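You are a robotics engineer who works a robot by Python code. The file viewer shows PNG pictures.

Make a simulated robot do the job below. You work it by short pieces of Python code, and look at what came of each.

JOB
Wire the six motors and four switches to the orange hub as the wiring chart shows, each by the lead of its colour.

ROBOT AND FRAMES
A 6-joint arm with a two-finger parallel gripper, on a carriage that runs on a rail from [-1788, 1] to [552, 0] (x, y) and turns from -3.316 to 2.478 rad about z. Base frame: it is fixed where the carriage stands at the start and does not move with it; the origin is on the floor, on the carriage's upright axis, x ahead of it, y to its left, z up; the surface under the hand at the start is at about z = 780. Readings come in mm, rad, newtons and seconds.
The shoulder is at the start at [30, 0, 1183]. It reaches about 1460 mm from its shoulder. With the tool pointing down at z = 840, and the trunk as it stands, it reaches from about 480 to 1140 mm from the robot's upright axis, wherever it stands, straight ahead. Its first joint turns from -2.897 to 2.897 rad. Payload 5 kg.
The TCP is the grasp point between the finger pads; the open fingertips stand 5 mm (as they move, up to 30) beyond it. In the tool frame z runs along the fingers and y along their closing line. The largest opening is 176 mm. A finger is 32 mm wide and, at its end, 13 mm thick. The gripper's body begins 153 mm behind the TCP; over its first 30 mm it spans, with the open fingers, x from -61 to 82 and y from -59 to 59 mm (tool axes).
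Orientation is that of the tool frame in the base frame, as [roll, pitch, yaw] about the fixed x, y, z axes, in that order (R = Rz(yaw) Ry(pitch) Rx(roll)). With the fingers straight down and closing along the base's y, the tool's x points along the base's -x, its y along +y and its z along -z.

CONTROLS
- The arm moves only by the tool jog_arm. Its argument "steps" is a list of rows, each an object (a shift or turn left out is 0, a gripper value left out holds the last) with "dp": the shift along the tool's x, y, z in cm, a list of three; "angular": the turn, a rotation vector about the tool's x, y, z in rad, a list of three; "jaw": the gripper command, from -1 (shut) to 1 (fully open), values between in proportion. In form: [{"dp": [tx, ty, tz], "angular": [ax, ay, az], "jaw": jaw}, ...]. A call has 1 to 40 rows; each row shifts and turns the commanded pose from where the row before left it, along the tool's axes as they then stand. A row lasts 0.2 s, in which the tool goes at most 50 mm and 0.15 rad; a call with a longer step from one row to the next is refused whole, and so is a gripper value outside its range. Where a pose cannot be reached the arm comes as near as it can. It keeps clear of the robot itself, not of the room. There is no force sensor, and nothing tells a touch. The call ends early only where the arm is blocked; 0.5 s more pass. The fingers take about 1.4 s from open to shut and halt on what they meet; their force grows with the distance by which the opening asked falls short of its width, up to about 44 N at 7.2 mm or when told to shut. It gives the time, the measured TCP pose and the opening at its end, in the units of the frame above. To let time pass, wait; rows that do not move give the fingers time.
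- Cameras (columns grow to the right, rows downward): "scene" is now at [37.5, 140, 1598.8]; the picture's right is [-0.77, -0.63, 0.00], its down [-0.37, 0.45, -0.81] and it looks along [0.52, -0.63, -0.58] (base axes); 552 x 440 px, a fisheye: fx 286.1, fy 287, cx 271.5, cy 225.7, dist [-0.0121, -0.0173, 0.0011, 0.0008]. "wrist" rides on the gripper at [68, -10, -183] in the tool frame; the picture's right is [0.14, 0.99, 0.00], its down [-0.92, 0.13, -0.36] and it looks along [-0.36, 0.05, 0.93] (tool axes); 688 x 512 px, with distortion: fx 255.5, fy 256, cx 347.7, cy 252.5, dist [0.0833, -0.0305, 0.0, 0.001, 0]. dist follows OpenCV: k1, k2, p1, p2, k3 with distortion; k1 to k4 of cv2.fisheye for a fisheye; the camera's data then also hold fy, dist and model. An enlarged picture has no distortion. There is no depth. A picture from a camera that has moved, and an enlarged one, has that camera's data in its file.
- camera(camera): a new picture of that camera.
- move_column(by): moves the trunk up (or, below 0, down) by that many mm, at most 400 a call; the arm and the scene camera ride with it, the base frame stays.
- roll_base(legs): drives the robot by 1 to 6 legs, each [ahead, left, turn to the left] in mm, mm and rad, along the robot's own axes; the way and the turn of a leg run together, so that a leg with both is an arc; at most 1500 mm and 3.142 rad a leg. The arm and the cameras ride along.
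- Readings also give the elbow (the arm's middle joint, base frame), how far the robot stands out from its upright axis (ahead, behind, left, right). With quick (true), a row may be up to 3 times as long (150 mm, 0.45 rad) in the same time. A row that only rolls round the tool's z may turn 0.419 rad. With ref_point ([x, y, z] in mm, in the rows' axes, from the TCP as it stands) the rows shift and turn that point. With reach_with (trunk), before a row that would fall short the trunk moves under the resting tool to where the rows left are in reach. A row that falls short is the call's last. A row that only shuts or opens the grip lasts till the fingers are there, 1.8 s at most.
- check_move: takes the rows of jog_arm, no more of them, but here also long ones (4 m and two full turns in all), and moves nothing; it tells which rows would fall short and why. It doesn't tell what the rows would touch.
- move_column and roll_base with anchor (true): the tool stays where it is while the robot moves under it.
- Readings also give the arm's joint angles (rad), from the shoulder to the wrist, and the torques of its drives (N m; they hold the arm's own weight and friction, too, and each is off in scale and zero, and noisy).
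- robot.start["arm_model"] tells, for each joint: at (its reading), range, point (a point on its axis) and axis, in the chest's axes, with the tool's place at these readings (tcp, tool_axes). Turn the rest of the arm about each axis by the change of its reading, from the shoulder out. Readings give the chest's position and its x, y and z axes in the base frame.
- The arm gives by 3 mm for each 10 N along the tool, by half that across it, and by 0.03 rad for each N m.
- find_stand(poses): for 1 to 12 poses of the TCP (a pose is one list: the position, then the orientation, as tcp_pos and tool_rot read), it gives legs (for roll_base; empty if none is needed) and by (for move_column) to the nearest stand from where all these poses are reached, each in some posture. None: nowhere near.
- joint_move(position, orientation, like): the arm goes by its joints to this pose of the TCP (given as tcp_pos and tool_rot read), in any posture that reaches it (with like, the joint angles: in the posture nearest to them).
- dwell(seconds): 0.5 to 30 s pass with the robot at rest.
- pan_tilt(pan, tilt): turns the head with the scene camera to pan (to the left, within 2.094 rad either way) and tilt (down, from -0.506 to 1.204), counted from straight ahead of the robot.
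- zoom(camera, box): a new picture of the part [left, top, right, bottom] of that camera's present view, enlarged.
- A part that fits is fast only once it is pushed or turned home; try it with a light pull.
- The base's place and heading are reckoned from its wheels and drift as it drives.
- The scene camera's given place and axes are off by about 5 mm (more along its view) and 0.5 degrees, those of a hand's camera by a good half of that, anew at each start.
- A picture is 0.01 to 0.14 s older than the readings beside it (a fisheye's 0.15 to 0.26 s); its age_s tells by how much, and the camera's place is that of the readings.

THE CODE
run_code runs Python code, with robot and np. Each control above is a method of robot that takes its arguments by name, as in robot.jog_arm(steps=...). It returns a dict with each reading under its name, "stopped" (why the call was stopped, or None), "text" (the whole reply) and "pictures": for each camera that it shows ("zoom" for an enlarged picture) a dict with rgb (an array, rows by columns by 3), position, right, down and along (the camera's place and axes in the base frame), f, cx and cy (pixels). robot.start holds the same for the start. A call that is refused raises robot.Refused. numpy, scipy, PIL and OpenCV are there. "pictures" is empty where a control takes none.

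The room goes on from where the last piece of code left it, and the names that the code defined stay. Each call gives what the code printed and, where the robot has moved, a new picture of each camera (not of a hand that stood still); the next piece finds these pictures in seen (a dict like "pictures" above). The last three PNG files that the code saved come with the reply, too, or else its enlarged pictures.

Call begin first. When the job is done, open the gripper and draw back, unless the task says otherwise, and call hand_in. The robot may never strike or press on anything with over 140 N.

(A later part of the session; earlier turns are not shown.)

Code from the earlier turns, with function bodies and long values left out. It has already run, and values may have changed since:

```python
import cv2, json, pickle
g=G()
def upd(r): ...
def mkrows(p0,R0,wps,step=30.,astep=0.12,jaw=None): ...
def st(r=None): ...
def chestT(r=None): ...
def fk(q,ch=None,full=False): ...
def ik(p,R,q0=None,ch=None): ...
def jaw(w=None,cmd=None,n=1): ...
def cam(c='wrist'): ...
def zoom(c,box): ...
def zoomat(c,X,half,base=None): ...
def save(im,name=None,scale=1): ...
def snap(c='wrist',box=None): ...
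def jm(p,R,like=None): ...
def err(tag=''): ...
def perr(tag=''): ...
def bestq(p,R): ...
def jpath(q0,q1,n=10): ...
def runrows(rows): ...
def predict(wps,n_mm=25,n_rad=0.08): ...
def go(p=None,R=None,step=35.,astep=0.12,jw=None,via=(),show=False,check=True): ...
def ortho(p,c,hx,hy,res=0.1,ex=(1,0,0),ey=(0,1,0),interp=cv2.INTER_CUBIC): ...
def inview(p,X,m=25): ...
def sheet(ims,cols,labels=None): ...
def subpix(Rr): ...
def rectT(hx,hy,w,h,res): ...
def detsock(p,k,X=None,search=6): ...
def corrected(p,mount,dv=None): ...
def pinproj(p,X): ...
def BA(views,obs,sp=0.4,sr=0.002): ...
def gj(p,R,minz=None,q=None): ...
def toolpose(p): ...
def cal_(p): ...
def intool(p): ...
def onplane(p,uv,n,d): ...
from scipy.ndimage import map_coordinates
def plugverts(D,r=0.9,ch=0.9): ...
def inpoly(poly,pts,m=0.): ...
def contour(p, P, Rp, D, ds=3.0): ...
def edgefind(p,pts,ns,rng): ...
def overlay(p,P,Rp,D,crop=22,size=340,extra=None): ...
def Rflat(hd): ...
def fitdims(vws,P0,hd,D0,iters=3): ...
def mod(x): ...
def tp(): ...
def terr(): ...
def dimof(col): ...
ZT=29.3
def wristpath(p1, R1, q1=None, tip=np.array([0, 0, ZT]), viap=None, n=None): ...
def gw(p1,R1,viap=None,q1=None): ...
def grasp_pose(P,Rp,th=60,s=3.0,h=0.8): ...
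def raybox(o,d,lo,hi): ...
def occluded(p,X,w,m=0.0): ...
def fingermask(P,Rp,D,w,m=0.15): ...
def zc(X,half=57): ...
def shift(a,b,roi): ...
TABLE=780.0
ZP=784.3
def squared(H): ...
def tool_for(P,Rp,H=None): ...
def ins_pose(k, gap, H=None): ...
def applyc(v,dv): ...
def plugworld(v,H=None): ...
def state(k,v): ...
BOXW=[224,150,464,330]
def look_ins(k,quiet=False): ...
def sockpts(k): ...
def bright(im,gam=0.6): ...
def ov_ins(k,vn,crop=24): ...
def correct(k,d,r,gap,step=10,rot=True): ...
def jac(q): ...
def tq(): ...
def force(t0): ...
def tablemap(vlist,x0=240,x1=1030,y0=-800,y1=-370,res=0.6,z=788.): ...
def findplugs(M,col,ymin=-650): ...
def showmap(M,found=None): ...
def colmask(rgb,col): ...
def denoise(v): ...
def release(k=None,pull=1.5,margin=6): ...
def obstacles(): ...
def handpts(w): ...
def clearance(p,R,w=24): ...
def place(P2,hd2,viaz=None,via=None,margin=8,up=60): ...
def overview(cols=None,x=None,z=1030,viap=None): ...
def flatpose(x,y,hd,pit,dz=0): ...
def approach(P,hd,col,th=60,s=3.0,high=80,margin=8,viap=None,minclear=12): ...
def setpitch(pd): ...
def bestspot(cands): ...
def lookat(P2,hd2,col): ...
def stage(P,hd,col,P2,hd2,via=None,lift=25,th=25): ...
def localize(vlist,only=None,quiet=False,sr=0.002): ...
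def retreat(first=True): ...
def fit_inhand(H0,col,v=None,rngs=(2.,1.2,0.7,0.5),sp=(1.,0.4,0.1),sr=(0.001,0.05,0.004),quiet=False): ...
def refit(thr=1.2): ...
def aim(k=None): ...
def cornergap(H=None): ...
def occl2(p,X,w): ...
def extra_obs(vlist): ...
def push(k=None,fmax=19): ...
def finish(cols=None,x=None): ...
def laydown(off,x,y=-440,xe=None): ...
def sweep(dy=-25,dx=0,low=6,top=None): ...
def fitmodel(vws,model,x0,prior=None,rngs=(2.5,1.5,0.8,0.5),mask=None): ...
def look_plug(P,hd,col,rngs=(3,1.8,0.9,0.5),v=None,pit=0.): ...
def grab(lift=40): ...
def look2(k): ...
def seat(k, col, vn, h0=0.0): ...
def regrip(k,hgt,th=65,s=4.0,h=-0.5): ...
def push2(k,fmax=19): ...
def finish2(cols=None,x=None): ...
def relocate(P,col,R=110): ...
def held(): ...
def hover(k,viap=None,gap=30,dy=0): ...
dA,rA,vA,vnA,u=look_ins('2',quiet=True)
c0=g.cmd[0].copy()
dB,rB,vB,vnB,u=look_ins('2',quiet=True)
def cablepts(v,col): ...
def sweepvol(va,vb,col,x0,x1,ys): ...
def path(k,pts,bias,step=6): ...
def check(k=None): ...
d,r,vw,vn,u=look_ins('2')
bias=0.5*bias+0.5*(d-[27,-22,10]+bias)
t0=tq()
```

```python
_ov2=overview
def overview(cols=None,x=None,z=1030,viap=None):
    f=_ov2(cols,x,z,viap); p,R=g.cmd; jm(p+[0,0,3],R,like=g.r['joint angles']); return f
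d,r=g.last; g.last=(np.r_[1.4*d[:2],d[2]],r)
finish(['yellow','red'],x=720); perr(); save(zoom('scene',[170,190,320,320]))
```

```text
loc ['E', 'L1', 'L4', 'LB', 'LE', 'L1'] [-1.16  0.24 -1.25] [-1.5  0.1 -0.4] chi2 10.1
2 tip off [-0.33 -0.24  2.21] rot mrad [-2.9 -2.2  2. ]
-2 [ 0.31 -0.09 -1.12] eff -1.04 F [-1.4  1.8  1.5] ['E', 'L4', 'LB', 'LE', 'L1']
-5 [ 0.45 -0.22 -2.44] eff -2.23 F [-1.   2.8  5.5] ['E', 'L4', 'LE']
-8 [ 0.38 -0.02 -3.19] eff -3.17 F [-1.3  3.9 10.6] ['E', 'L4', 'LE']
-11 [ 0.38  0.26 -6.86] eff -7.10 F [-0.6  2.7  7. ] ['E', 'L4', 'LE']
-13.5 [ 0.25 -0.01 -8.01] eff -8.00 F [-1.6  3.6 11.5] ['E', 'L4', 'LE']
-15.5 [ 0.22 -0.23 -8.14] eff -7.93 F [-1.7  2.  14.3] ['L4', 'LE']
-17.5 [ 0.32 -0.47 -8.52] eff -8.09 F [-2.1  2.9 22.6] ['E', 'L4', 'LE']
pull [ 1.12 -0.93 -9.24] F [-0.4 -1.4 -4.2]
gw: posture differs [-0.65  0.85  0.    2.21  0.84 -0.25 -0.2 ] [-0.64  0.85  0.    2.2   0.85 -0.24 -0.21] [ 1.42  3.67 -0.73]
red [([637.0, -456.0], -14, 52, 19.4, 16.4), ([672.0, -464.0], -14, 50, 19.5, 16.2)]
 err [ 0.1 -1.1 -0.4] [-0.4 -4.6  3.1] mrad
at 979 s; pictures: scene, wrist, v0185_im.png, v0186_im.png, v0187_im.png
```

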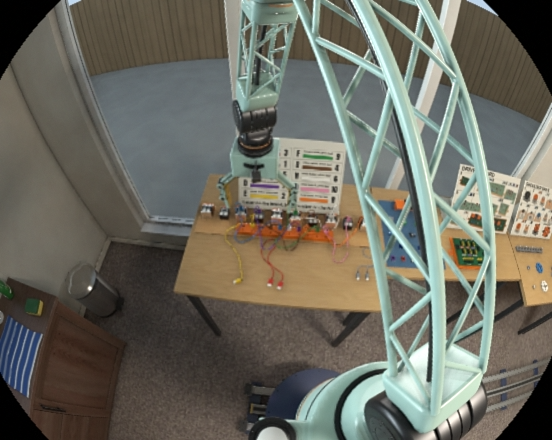

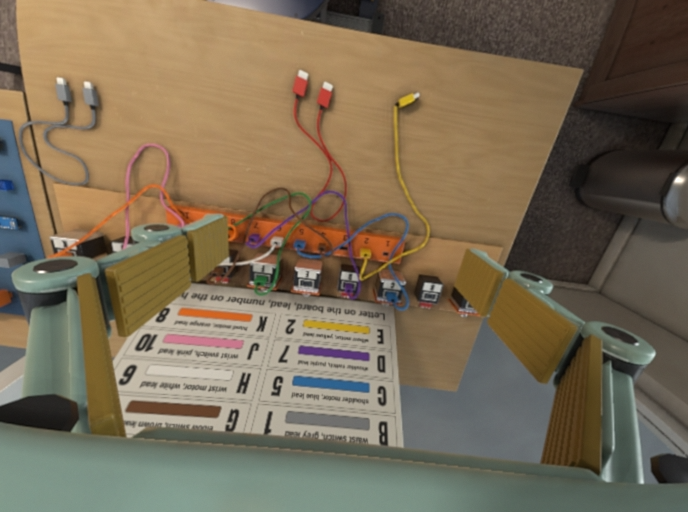

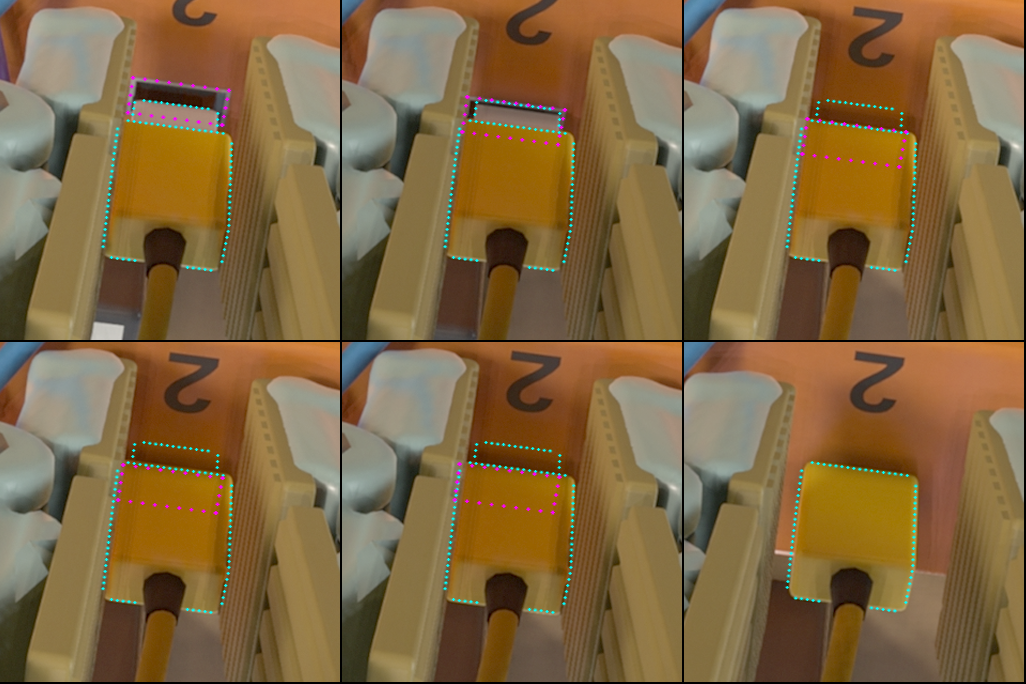

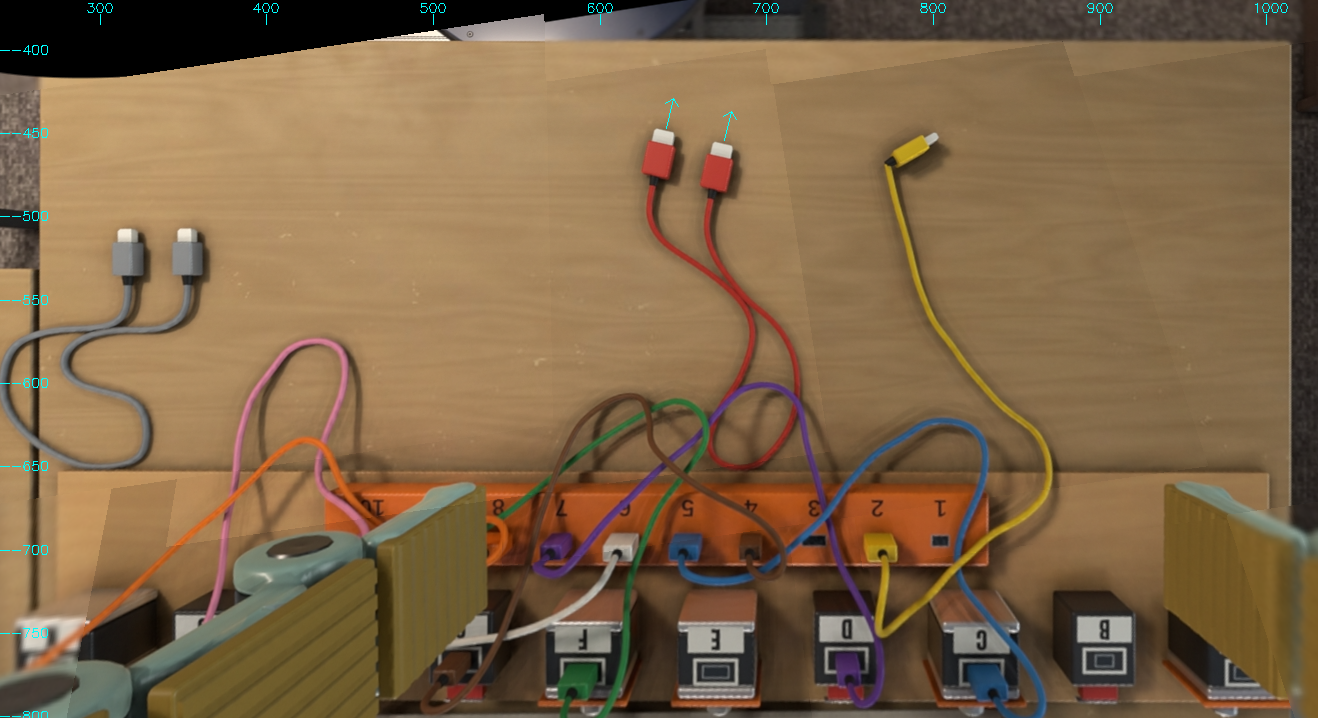

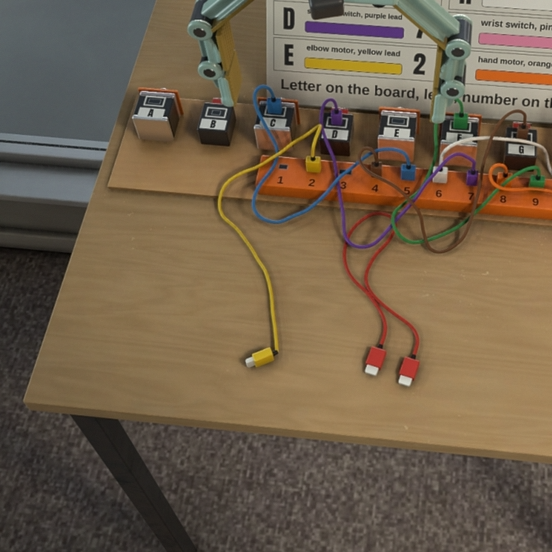

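```python
overview(['yellow','red','grey'],720)
```

```text
yellow [([793.0, -454.0], -61, 77, 20.2, 10.1)]
red [([636.0, -456.0], -14, 48, 19.5, 16.6), ([670.0, -464.0], -11, 51, 19.3, 16.0)]
grey [([316.0, -514.0], 0, 64, 21.0, 18.0), ([352.0, -514.0], 0, 63, 21.0, 17.4)]
at 980 s; pictures: scene, wrist, v0188_im.png
```

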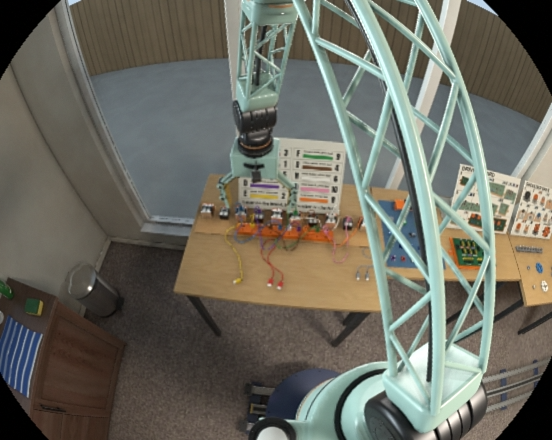

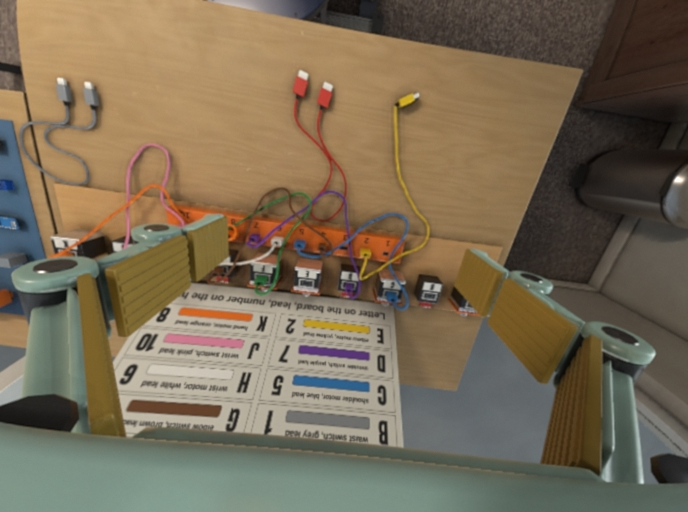

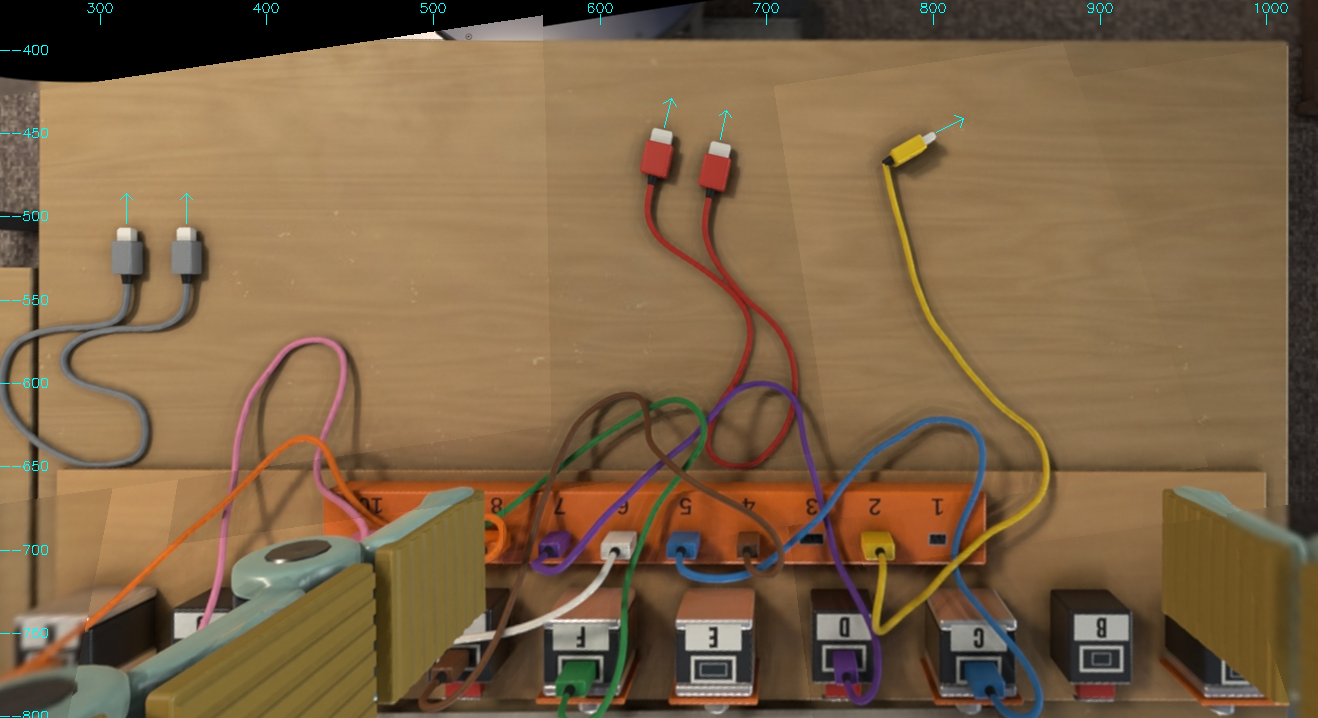

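```python
v1=zc(np.array([690,-552,783.]),45); v2=zc(np.array([790,-458,785.]),30); v3=zc(np.array([735,-680,810.]),70)
save(v1);save(v2);save(v3)
bestspot([([670,-464],-12),([636,-456],-14),([700,-420],-14),([690,-425],-30),([660,-420],-30),([640,-425],-40),([720,-415],-14),([720,-420],0),([620,-420],-14)])
```

```text
[670, -464] -12 (50, 3, 'plug4')
[636, -456] -14 (59, 9, 'plug5')
[700, -420] -14 (91, 25, 'plug4')
[690, -425] -30 (113, 27, 'plug6')
[660, -420] -30 (118, 30, 'plug7')
[640, -425] -40 (142, 37, 'plug9')
[720, -415] -14 (96, 30, 'plug4')
[720, -420] 0 (89, 29, 'plug5')
[620, -420] -14 (91, 25, 'plug6')
at 980 s; pictures: v0189_im.png, v0190_im.png, v0191_im.png
```

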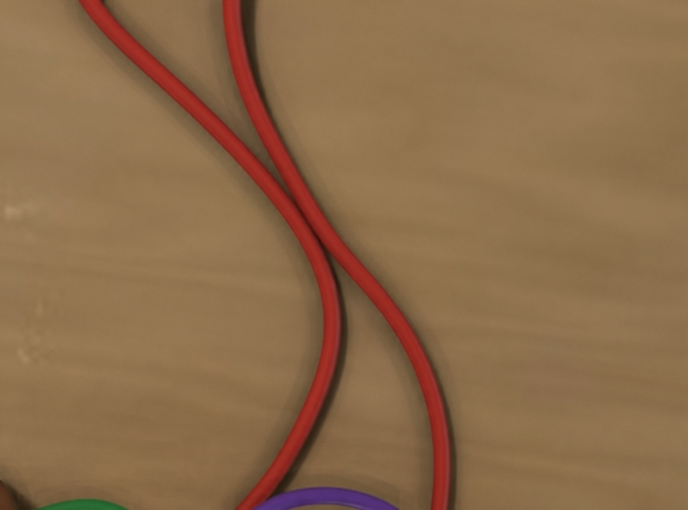

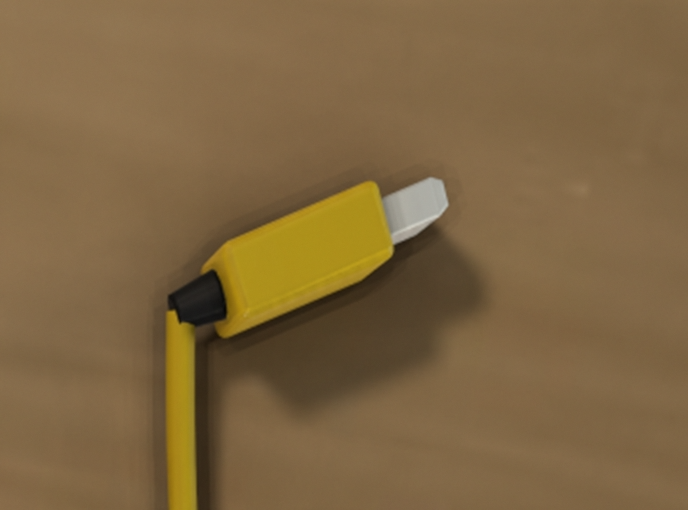

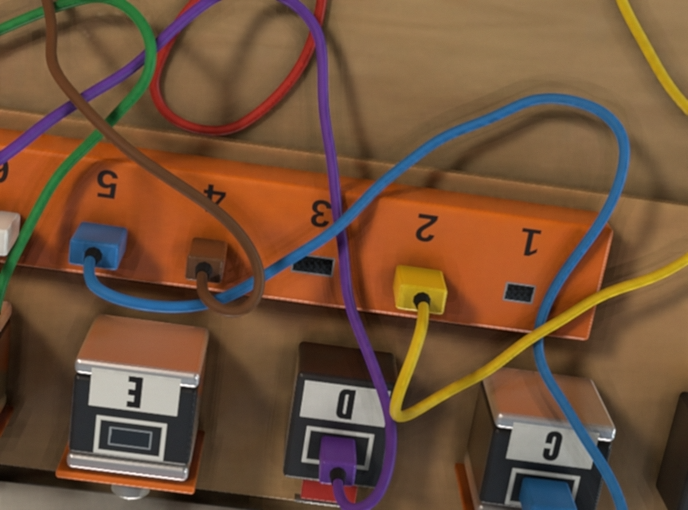

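```python
P,hd=stage(np.array([671,-464.]),-12,'red',np.array([708,-420.]),-22)
print(P,hd)
```

```text
clearance (251, 114, 'plug4')
plug [ 670.87 -461.67  -12.93    0.  ] inl 1.00 n 162
plug [ 671.91 -463.15  -12.83    0.  ] inl 1.00 n 161
plug [ 671.61 -463.78  -12.81    0.  ] inl 1.00 n 161
plug [ 672.01 -462.68  -12.86    0.  ] inl 1.00 n 161
in tool [ 3.39 -0.16 34.15] want [ 3.67  0.01 34.44] dtq [-0.8  -0.59  0.27 -0.08  0.23  0.02]
width 15.9 15.9
inhand d [-0.02 -0.82  0.05  0.01  0.88 -0.02] inl 0.99 n 86
inhand d [-0.15 -0.03  0.05  0.01 -0.13  0.27] inl 1.00 n 86
inhand d [ 1.06 -0.23 -0.    0.   -7.32 -0.24] inl 0.62 n 29
Traceback (most recent call last):
  File "code98", line 2, in <module>
    P,hd=stage(np.array([671,-464.]),-12,'red',np.array([708,-420.]),-22)
         ~~~~~^^^^^^^^^^^^^^^^^^^^^^^^^^^^^^^^^^^^^^^^^^^^^^^^^^^^^^^^^^^
  File "code41", line 3, in stage
    approach(np.r_[P[:2],ZP],hd,col,th=th,s=0); grab(lift=lift); place(P2,hd2,via=via,up=60); jaw(60)
                                                ~~~~^^^^^^^^^^^
  File "code65", line 22, in grab
    if abs(g.r['width']-D['W'])>1.0 or i2['n']<35: g.ov.append(o2); save(sheet(g.ov,5)); save(v); raise RuntimeError('lost it, width %s'%g.r['width'])
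                                                                                                  ^^^^^^^^^^^^^^^^^^^^^^^^^^^^^^^^^^^^^^^^^^^^^^^^^^^^
RuntimeError: lost it, width 5.7
at 991 s; pictures: scene, wrist, v0192_im.png, v0193_im.png
```

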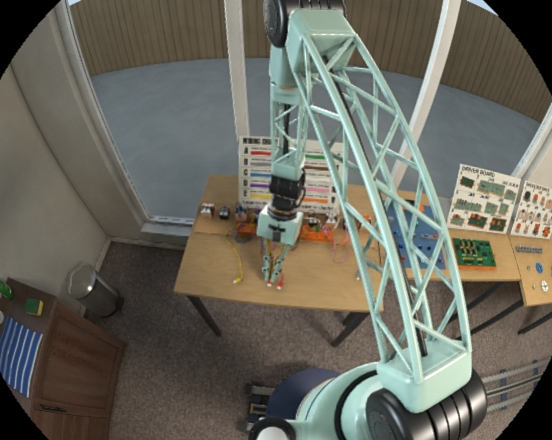

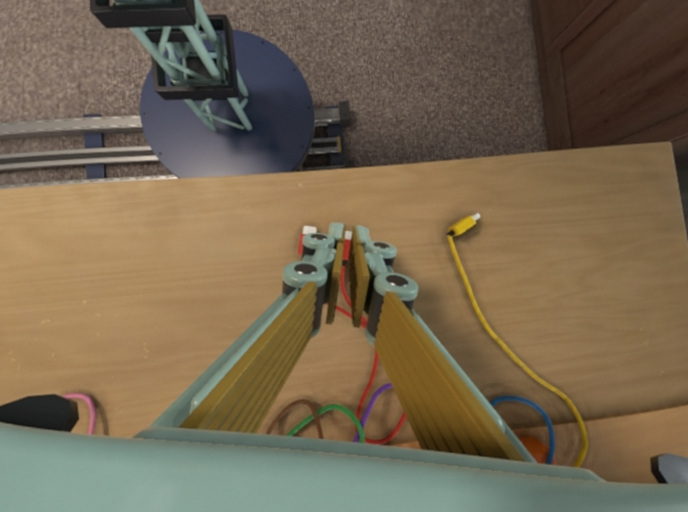

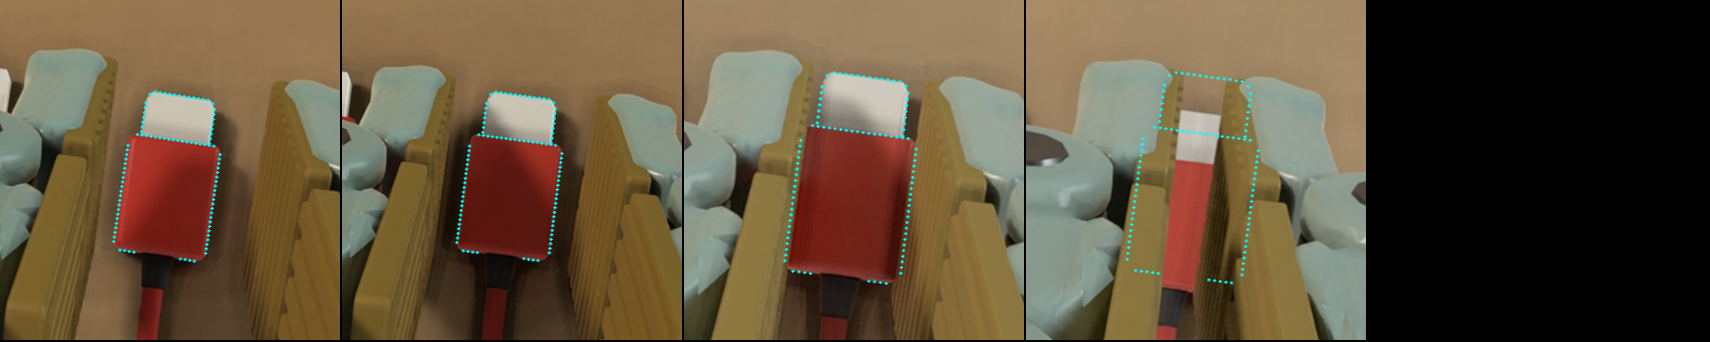

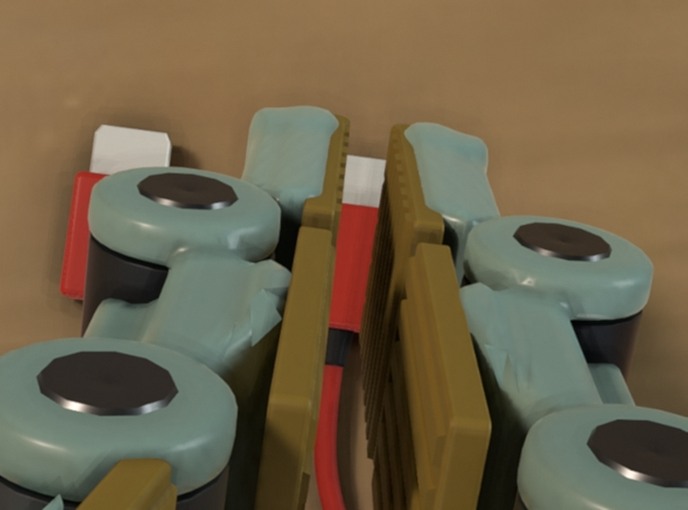

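```python
go(g.cmd[0]+[0,0,15],step=10,check=False); jaw(60)
g.ov=[]
v=zc(np.array([668,-465,ZP])); save(v)
P,hd,info=lookat(np.array([671,-463.]),-13,'red'); print(P,hd,ZT,ZP,TABLE)
save(sheet(g.ov,1))
```

```text
plug [ 671.56 -462.17  -12.76    0.  ] inl 1.00 n 161
[ 671.56 -462.17  784.3 ] -12.7648562919362 29.3 784.3 780.0
at 992 s; pictures: scene, wrist, v0194_im.png, v0195_im.png
```

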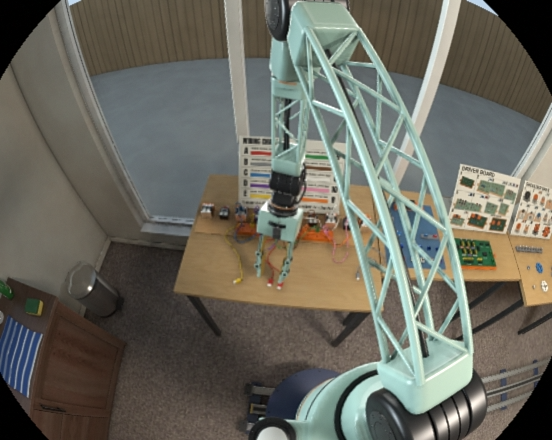

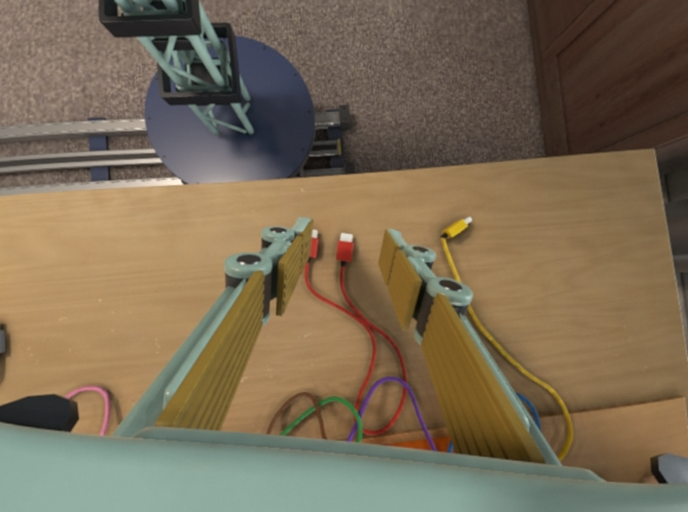

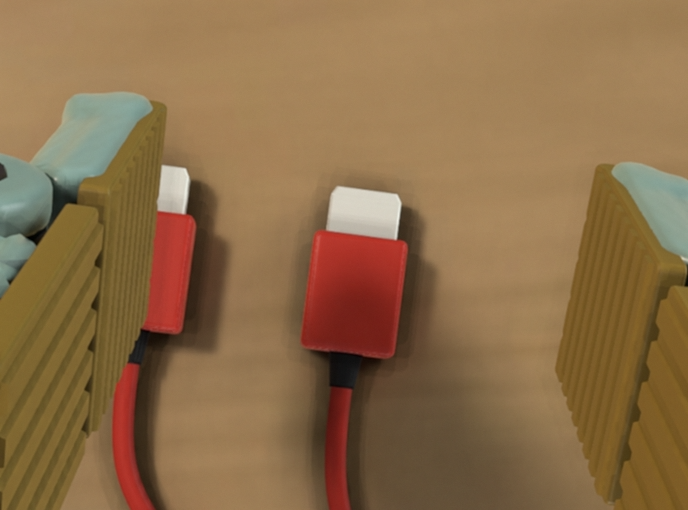

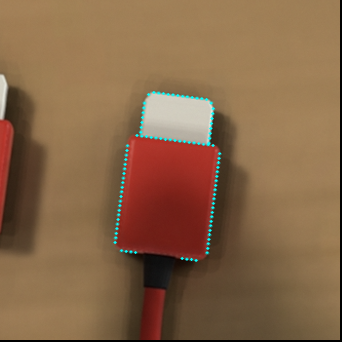

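```python
def stage(P,hd,col,P2,hd2,via=None,lift=25,th=25,s=3):
    approach(np.r_[P[:2],ZP],hd,col,th=th,s=s,high=45); grab(lift=lift); place(P2,hd2,via=via,up=60); jaw(60)
    try: P,hd,info=relocate(P2,col)
    finally: save(sheet(g.ov,5))
    if info['inl']<0.7: raise RuntimeError('check staged plug')
    return P,hd
P,hd=stage(P,hd,'red',np.array([708,-420.]),-22)
print(P,hd)
```

```text
clearance (255, 117, 'plug4')
plug [ 672.16 -462.32  -12.75    0.  ] inl 1.00 n 162
plug [ 672.21 -462.47  -12.7     0.  ] inl 1.00 n 161
plug [ 671.15 -462.3   -12.87    0.  ] inl 1.00 n 161
plug [ 672.01 -463.29  -12.81    0.  ] inl 1.00 n 161
in tool [ 1.32 -0.27 33.6 ] want [ 0.95 -0.01 33.18] dtq [-0.39  0.2   0.    0.02  0.18  0.06]
width 16.1 16.1
inhand d [-0.02  0.01  0.02  0.01  0.99  0.04] inl 0.98 n 85
inhand d [ 0.01 -0.    0.03  0.    0.12  0.04] inl 0.98 n 85
inhand d [ 0.64  0.18  0.   -0.    5.61 -0.12] inl 0.84 n 25
Traceback (most recent call last):
  File "code100", line 8, in <module>
    P,hd=stage(P,hd,'red',np.array([708,-420.]),-22)
         ~~~~~^^^^^^^^^^^^^^^^^^^^^^^^^^^^^^^^^^^^^^
  File "code100", line 3, in stage
    approach(np.r_[P[:2],ZP],hd,col,th=th,s=s,high=45); grab(lift=lift); place(P2,hd2,via=via,up=60); jaw(60)
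                                                        ~~~~^^^^^^^^^^^
  File "code65", line 22, in grab
    if abs(g.r['width']-D['W'])>1.0 or i2['n']<35: g.ov.append(o2); save(sheet(g.ov,5)); save(v); raise RuntimeError('lost it, width %s'%g.r['width'])
                                                                                                  ^^^^^^^^^^^^^^^^^^^^^^^^^^^^^^^^^^^^^^^^^^^^^^^^^^^^
RuntimeError: lost it, width 6.8
at 1000 s; pictures: scene, wrist, v0196_im.png, v0197_im.png
```

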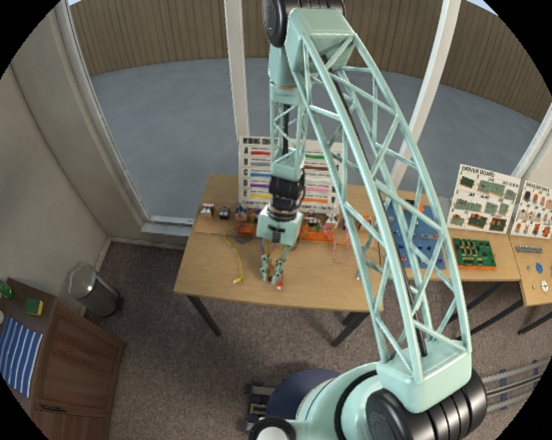

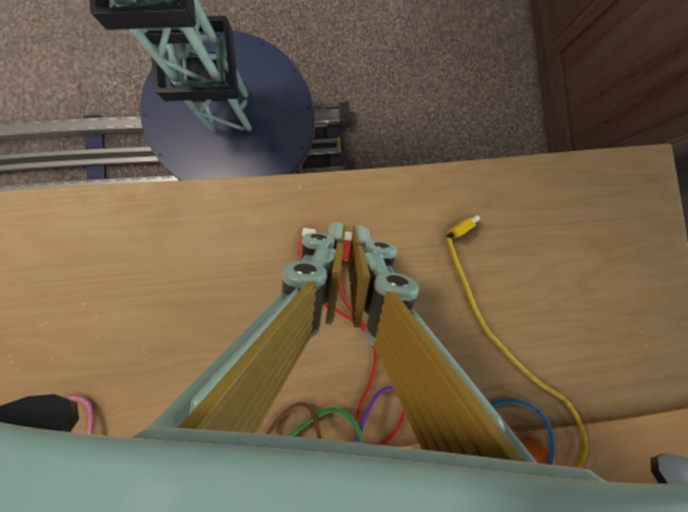

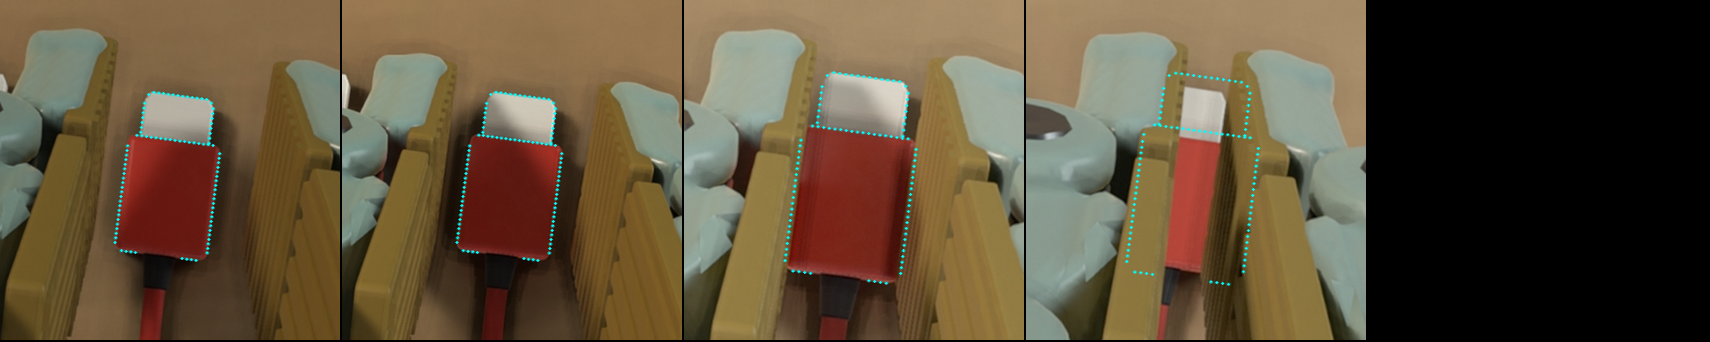

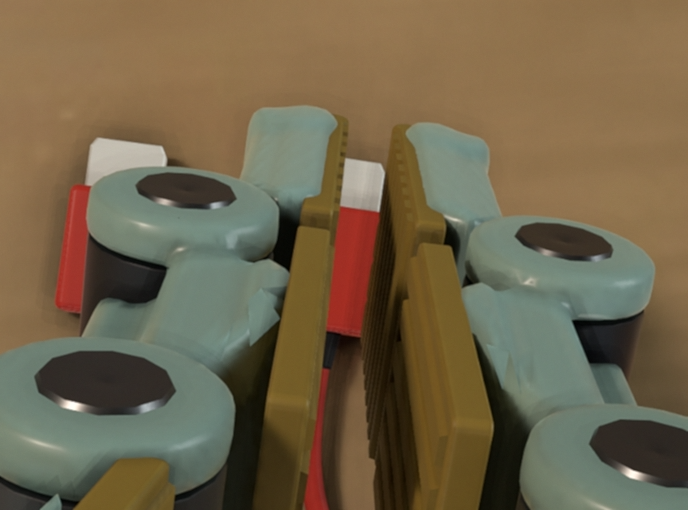

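```python
go(g.cmd[0]+[0,0,15],step=10,check=False); jaw(60)
g.ov=[]
P,hd,info=lookat(np.array([671,-463.]),-13,'red'); print(P,hd)
def grip_only():
    k=g.pk; P,hd,col,th,s,pit=k['P'],k['hd'],k['col'],k['th'],k['s'],k['pit']; D=dimof(col); h=k.get('h',0.6)
    def gp(): return grasp_pose(np.r_[P[:2],ZP],Rflat(hd),th,s,h)
    pg,Rg=gp(); go(pg+[0,0,9],Rg,step=10,check=False); t0=tq()
    for dz,gain in ((2.5,0.9),(0,0.6)):
        P,hd,v,info=look_plug(P,hd,col,v=denoise(zc(P)),pit=pit); pit=info['pit']
        if info['inl']<0.7: g.ov.append(overlay(v,P,info['Rp'],D,crop=30)); save(sheet(g.ov,3)); save(v); raise RuntimeError('poor fit')
        pg,Rg=gp(); tgt=g.cmd[0]+gain*(pg-v['tool'][0]); tgt[2]=pg[2]+dz
        go(tgt,Rg,step=5,check=False)
    dt=tq()-t0
    P,hd,v,info=look_plug(P,hd,col,v=denoise(zc(P)),pit=pit); t,R=v['tool']; H0=(R.T@(P-t),R.T@info['Rp'])
    print('in tool',H0[0],'want',Rg.T@(P-gp()[0]),'dtq',dt,'z meas-cmd',g.r['tcp_pos'][2]-g.cmd[0][2])
    g.H=squared(H0); g.Pg=P; g.t0=tq(); return v
approach(P,hd,'red',th=25,s=3,high=45); v=grip_only()
ims=[zoom('wrist',[288,205,402,290])['rgb']]
jaw(dimof('red')['W']-5); upd(robot.dwell(seconds=0.6)); print(g.r['width']); ims.append(zoom('wrist',[288,205,402,290])['rgb'])
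for i in range(10):
    go(g.cmd[0]+[0,0,2.5],step=3,check=False); v=cal_(zoom('wrist',[288,205,402,290])); ims.append(v['rgb'])
    H2,v,o2,i2=fit_inhand(g.H,'red',v=v,sp=(0.5,0.5,2.0)); print(i,g.r['width'],g.r['tcp_pos'],H2[0].round(2),(tq()-g.t0).round(2))
    if g.r['width']<14: break
save(sheet([cv2.resize(bright(i_,0.8),(430,320)) for i_ in ims],4))
```

```text
plug [ 670.42 -460.32  -13.77    0.  ] inl 1.00 n 162
[ 670.42 -460.32  784.3 ] -13.766775529156424
clearance (256, 118, 'plug4')
plug [ 670.47 -461.13  -13.75    0.  ] inl 1.00 n 162
plug [ 670.62 -460.42  -13.72    0.  ] inl 1.00 n 161
plug [ 670.15 -460.02  -13.72    0.  ] inl 1.00 n 161
plug [ 669.59 -462.07  -13.73    0.  ] inl 1.00 n 161
in tool [ 0.33  0.03 32.89] want [ 0.95  0.   33.18] dtq [ 0.49  0.73  0.01 -0.14  0.14  0.08] z meas-cmd 0.6332896519750193
16.0
inhand d [-0.15 -0.01  0.35  0.02  1.34  0.36] inl 1.00 n 85
0 16.0 [667.1, -475.1, 818.1] [ 0.12 -0.2  33.43] [-0.38  0.76  0.19  0.13 -0.19 -0.05]
inhand d [-0.1  -0.01  0.52  0.01  1.4   0.36] inl 0.93 n 85
1 16.0 [665.8, -474.1, 819.0] [ 0.06 -0.13 33.6 ] [-0.21  0.09  0.09  0.14 -0.18 -0.04]
inhand d [-0.08 -0.02  0.57  0.    1.55  0.4 ] inl 0.94 n 85
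2 16.0 [667.7, -474.7, 821.9] [ 0.04 -0.12 33.67] [-0.54  0.7  -0.31  0.08 -0.09 -0.05]
inhand d [-0.09 -0.02  0.58  0.    1.58  0.39] inl 0.95 n 85
3 16.0 [667.7, -474.9, 824.4] [ 0.03 -0.13 33.68] [-0.09 -0.01 -0.65  0.06 -0.13 -0.04]
inhand d [-0.09 -0.01  0.57  0.    1.53  0.35] inl 0.92 n 85
4 16.0 [665.3, -474.0, 827.3] [ 0.03 -0.12 33.67] [-0.38  0.2   0.43  0.13 -0.16 -0.18]
inhand d [-0.11 -0.02  0.99 -0.    1.31  0.17] inl 0.86 n 85
5 16.0 [666.9, -473.4, 829.8] [-0.08 -0.09 34.04] [-0.64 -0.11  0.3   0.1  -0.14  0.02]
inhand d [-0.12 -0.02  1.42 -0.    0.96  0.06] inl 0.89 n 85
6 16.0 [667.7, -474.2, 831.0] [-0.18 -0.07 34.39] [-0.34  0.83  0.32  0.13 -0.18  0.08]
inhand d [-0.12 -0.02  1.39 -0.    1.17  0.04] inl 0.92 n 85
7 16.0 [665.8, -474.0, 834.0] [-0.19 -0.07 34.4 ] [-0.84  1.53 -0.14  0.12 -0.23 -0.07]
inhand d [-0.13 -0.02  1.91 -0.    0.69 -0.05] inl 0.94 n 85
8 16.0 [666.6, -474.1, 837.4] [-0.31 -0.03 34.82] [-0.58  0.4   0.05  0.13 -0.22 -0.08]
inhand d [-0.07 -0.01  3.01  0.01 -0.89  0.35] inl 0.99 n 86
9 16.0 [667.5, -473.6, 839.9] [-0.53  0.   35.62] [-0.58  0.67 -0.53  0.02 -0.19  0.  ]
at 1014 s; pictures: scene, wrist, v0198_im.png
```

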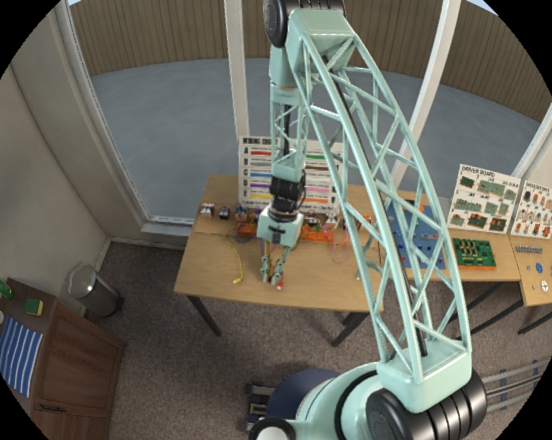

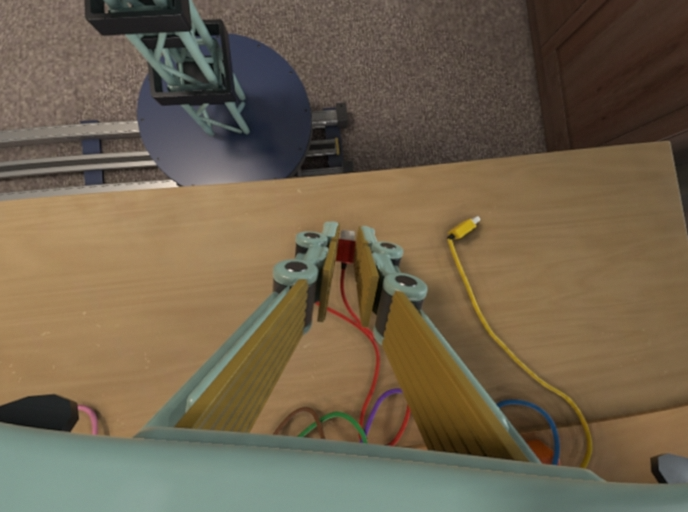

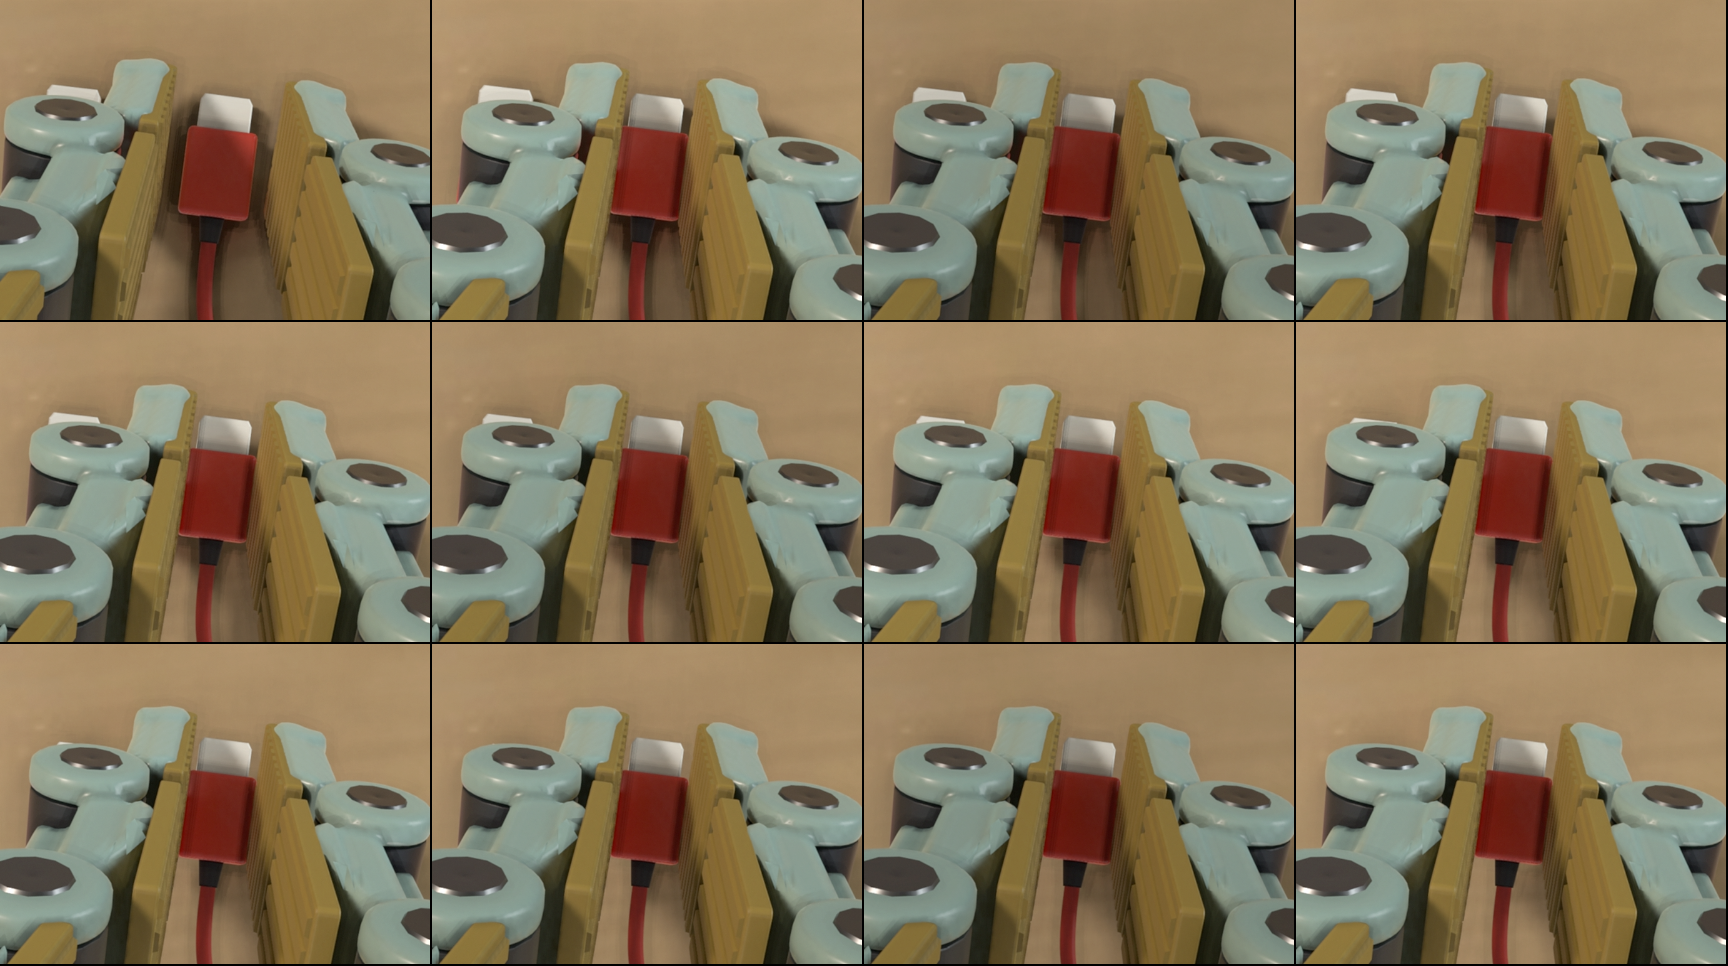

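```python
H2,v,o2,i2=fit_inhand(g.H,'red',sp=(0.5,0.3,0.1)); g.H=H2 if i2['inl']>0.85 else g.H
g.ov=[o2]
def place(P2,hd2,via=None,margin=8,up=60,step=8):
    P2=np.r_[P2[:2],ZP+0.6]; p1,R1=tool_for(P2,Rflat(hd2)); cur=g.cmd[0]
    go(np.r_[p1[:2],p1[2]+18],R1,step=step,astep=0.06)
    if abs(g.r['width']-dimof(g.col)['W'])>1: raise RuntimeError('lost')
    go(p1,step=6,check=False)
    jaw(dimof(g.col)['W']+margin); go(p1+[0,0,6],step=6,check=False)
    v=zc(P2); g.ov.append(overlay(v,P2-[0,0,0.6],Rflat(hd2),dimof(g.col),crop=30))
    go(p1+[0,0,up],step=20,check=False)
place(np.array([708,-420.]),-22); jaw(60)
P,hd,info=relocate(np.array([708,-420.]),'red'); save(sheet(g.ov,3)); print(P,hd)
```

```text
inhand d [-0.08 -0.01  0.05 -0.01  1.79  0.21] inl 0.89 n 85
plug [ 708.76 -419.26  -21.18    0.  ] inl 1.00 n 162
clearance 60 (100, 27, 'plug4') 55 (127, 46, 'plug4')
[ 708.76 -419.26  784.3 ] -21.18150905167504
at 1019 s; pictures: scene, wrist, v0199_im.png
```

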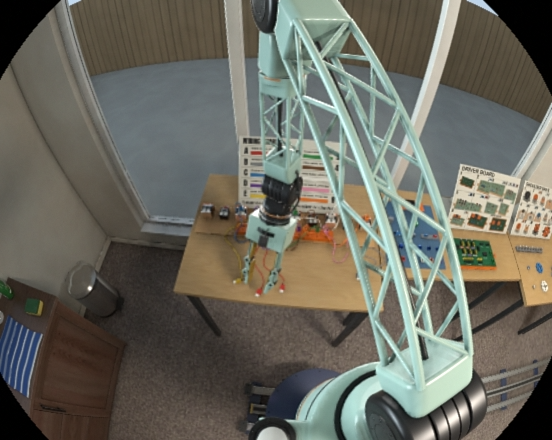

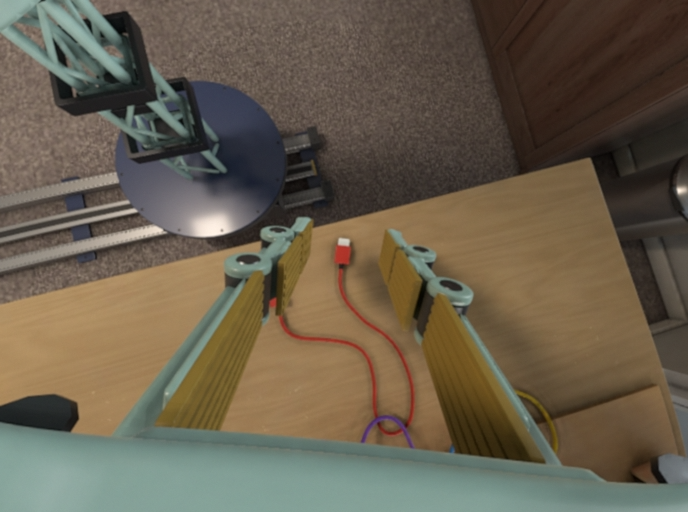

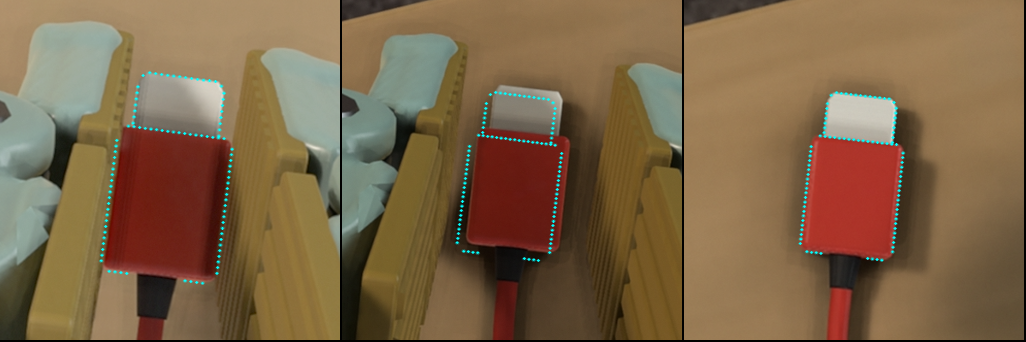

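```python
def grab(lift=40,sq=6):
    v=grip_only(); col=g.col; D=dimof(col); H0=g.H
    g.ov.append(overlay(v,g.Pg,v['tool'][1]@H0[1],D,crop=30))
    jaw(max(0,D['W']-sq)); upd(robot.dwell(seconds=0.6)); print('width',g.r['width'])
    if abs(g.r['width']-D['W'])>1.0: save(sheet(g.ov,3)); save(zc(g.Pg)); raise RuntimeError('width off')
    H1,v,o1,i1=fit_inhand(H0,col); g.ov.append(o1); g.H=H1; g.H0=H0
    done=0
    for dz in (6,8,lift-14):
        go(g.cmd[0]+[0,0,dz],step=3 if done<14 else 5,check=False); done+=dz
        H2,v,o2,i2=fit_inhand(g.H,col,sp=(0.5,0.2,0.1))
        if abs(g.r['width']-D['W'])>1.0 or i2['n']<35: g.ov.append(o2); save(sheet(g.ov,5)); save(v); raise RuntimeError('lost it, width %s'%g.r['width'])
        if i2['inl']>=0.85: g.H=H2
    g.ov.append(o2)
    print('H',g.H[0],'pitch %.1f'%np.degrees(np.arctan2(g.H[1][2,0],g.H[1][0,0])),'corner gap %.1f'%cornergap())
approach(P,hd,'red',th=60,s=4); grab(); save(sheet(g.ov,4))
```

```text
clearance (101, 27, 'plug4')
plug [ 709.42 -418.52  -21.05   -0.  ] inl 0.99 n 157
plug [ 708.91 -419.2   -21.02   -0.  ] inl 0.94 n 157
plug [ 708.   -419.76  -21.23    0.  ] inl 0.90 n 156
plug [ 708.54 -419.77  -21.23    0.  ] inl 0.91 n 157
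in tool [-5.81  0.36 41.23] want [-4.84 -0.   41.33] dtq [-0.47  2.19  0.1  -0.15 -0.09  0.18] z meas-cmd 1.2435935394489661
width 16.0
inhand d [ 0.05 -0.23  0.    0.02  0.53 -0.43] inl 0.99 n 77
inhand d [-0.09 -0.02  0.01  0.02  0.1  -0.39] inl 0.99 n 77
inhand d [-0.06 -0.01  0.01  0.02  0.07 -0.32] inl 1.00 n 76
inhand d [ 0.   -0.08  0.03  0.    0.49  0.04] inl 1.00 n 76
H [-5.68  0.08 41.48] pitch 60.8 corner gap 0.0
at 1030 s; pictures: scene, wrist, v0200_im.png
```

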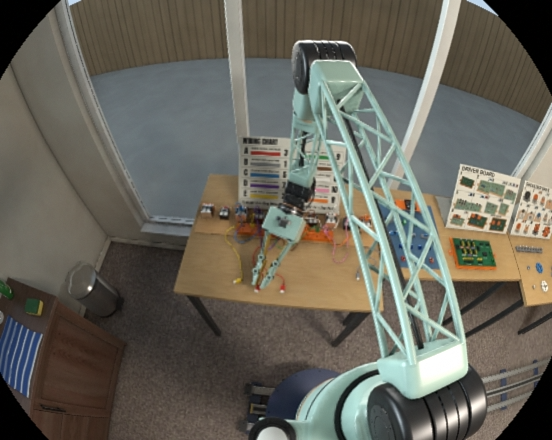

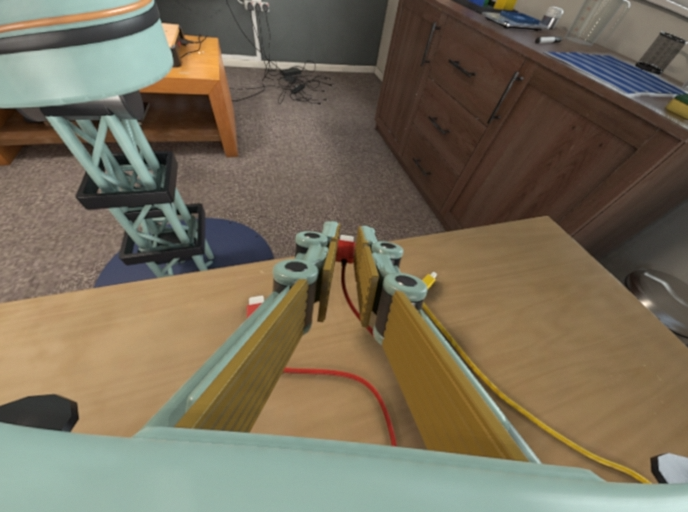

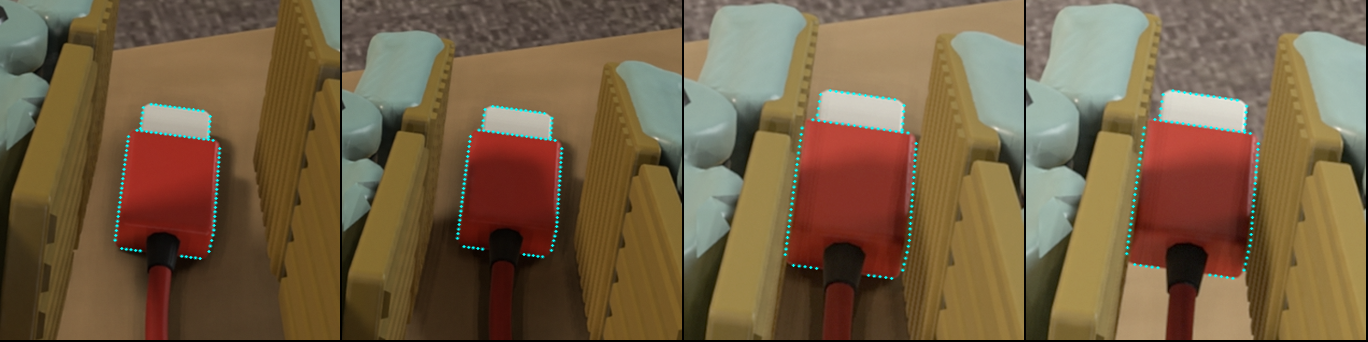

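```python
hover('3',viap=[[715,-440,930],[727,-600,940]],gap=65)
vA=cal_(zoom('wrist',BOXW))
```

```text
inhand d [ 0.05  0.1   0.01 -0.01 -1.14  0.19] inl 0.78 n 76
loc ['L1', 'L2', 'L3', 'L4', 'LC', 'LF'] [0.57 0.45 1.28] [-1.4 -0.3  1.7] chi2 6.9
3 tip off [ 1.82  0.44 66.03] rot mrad [-1.2 -3.   0.6]
corner gap 0.0
at 1036 s; pictures: scene, wrist, v0201_im.png, v0202_im.png
```

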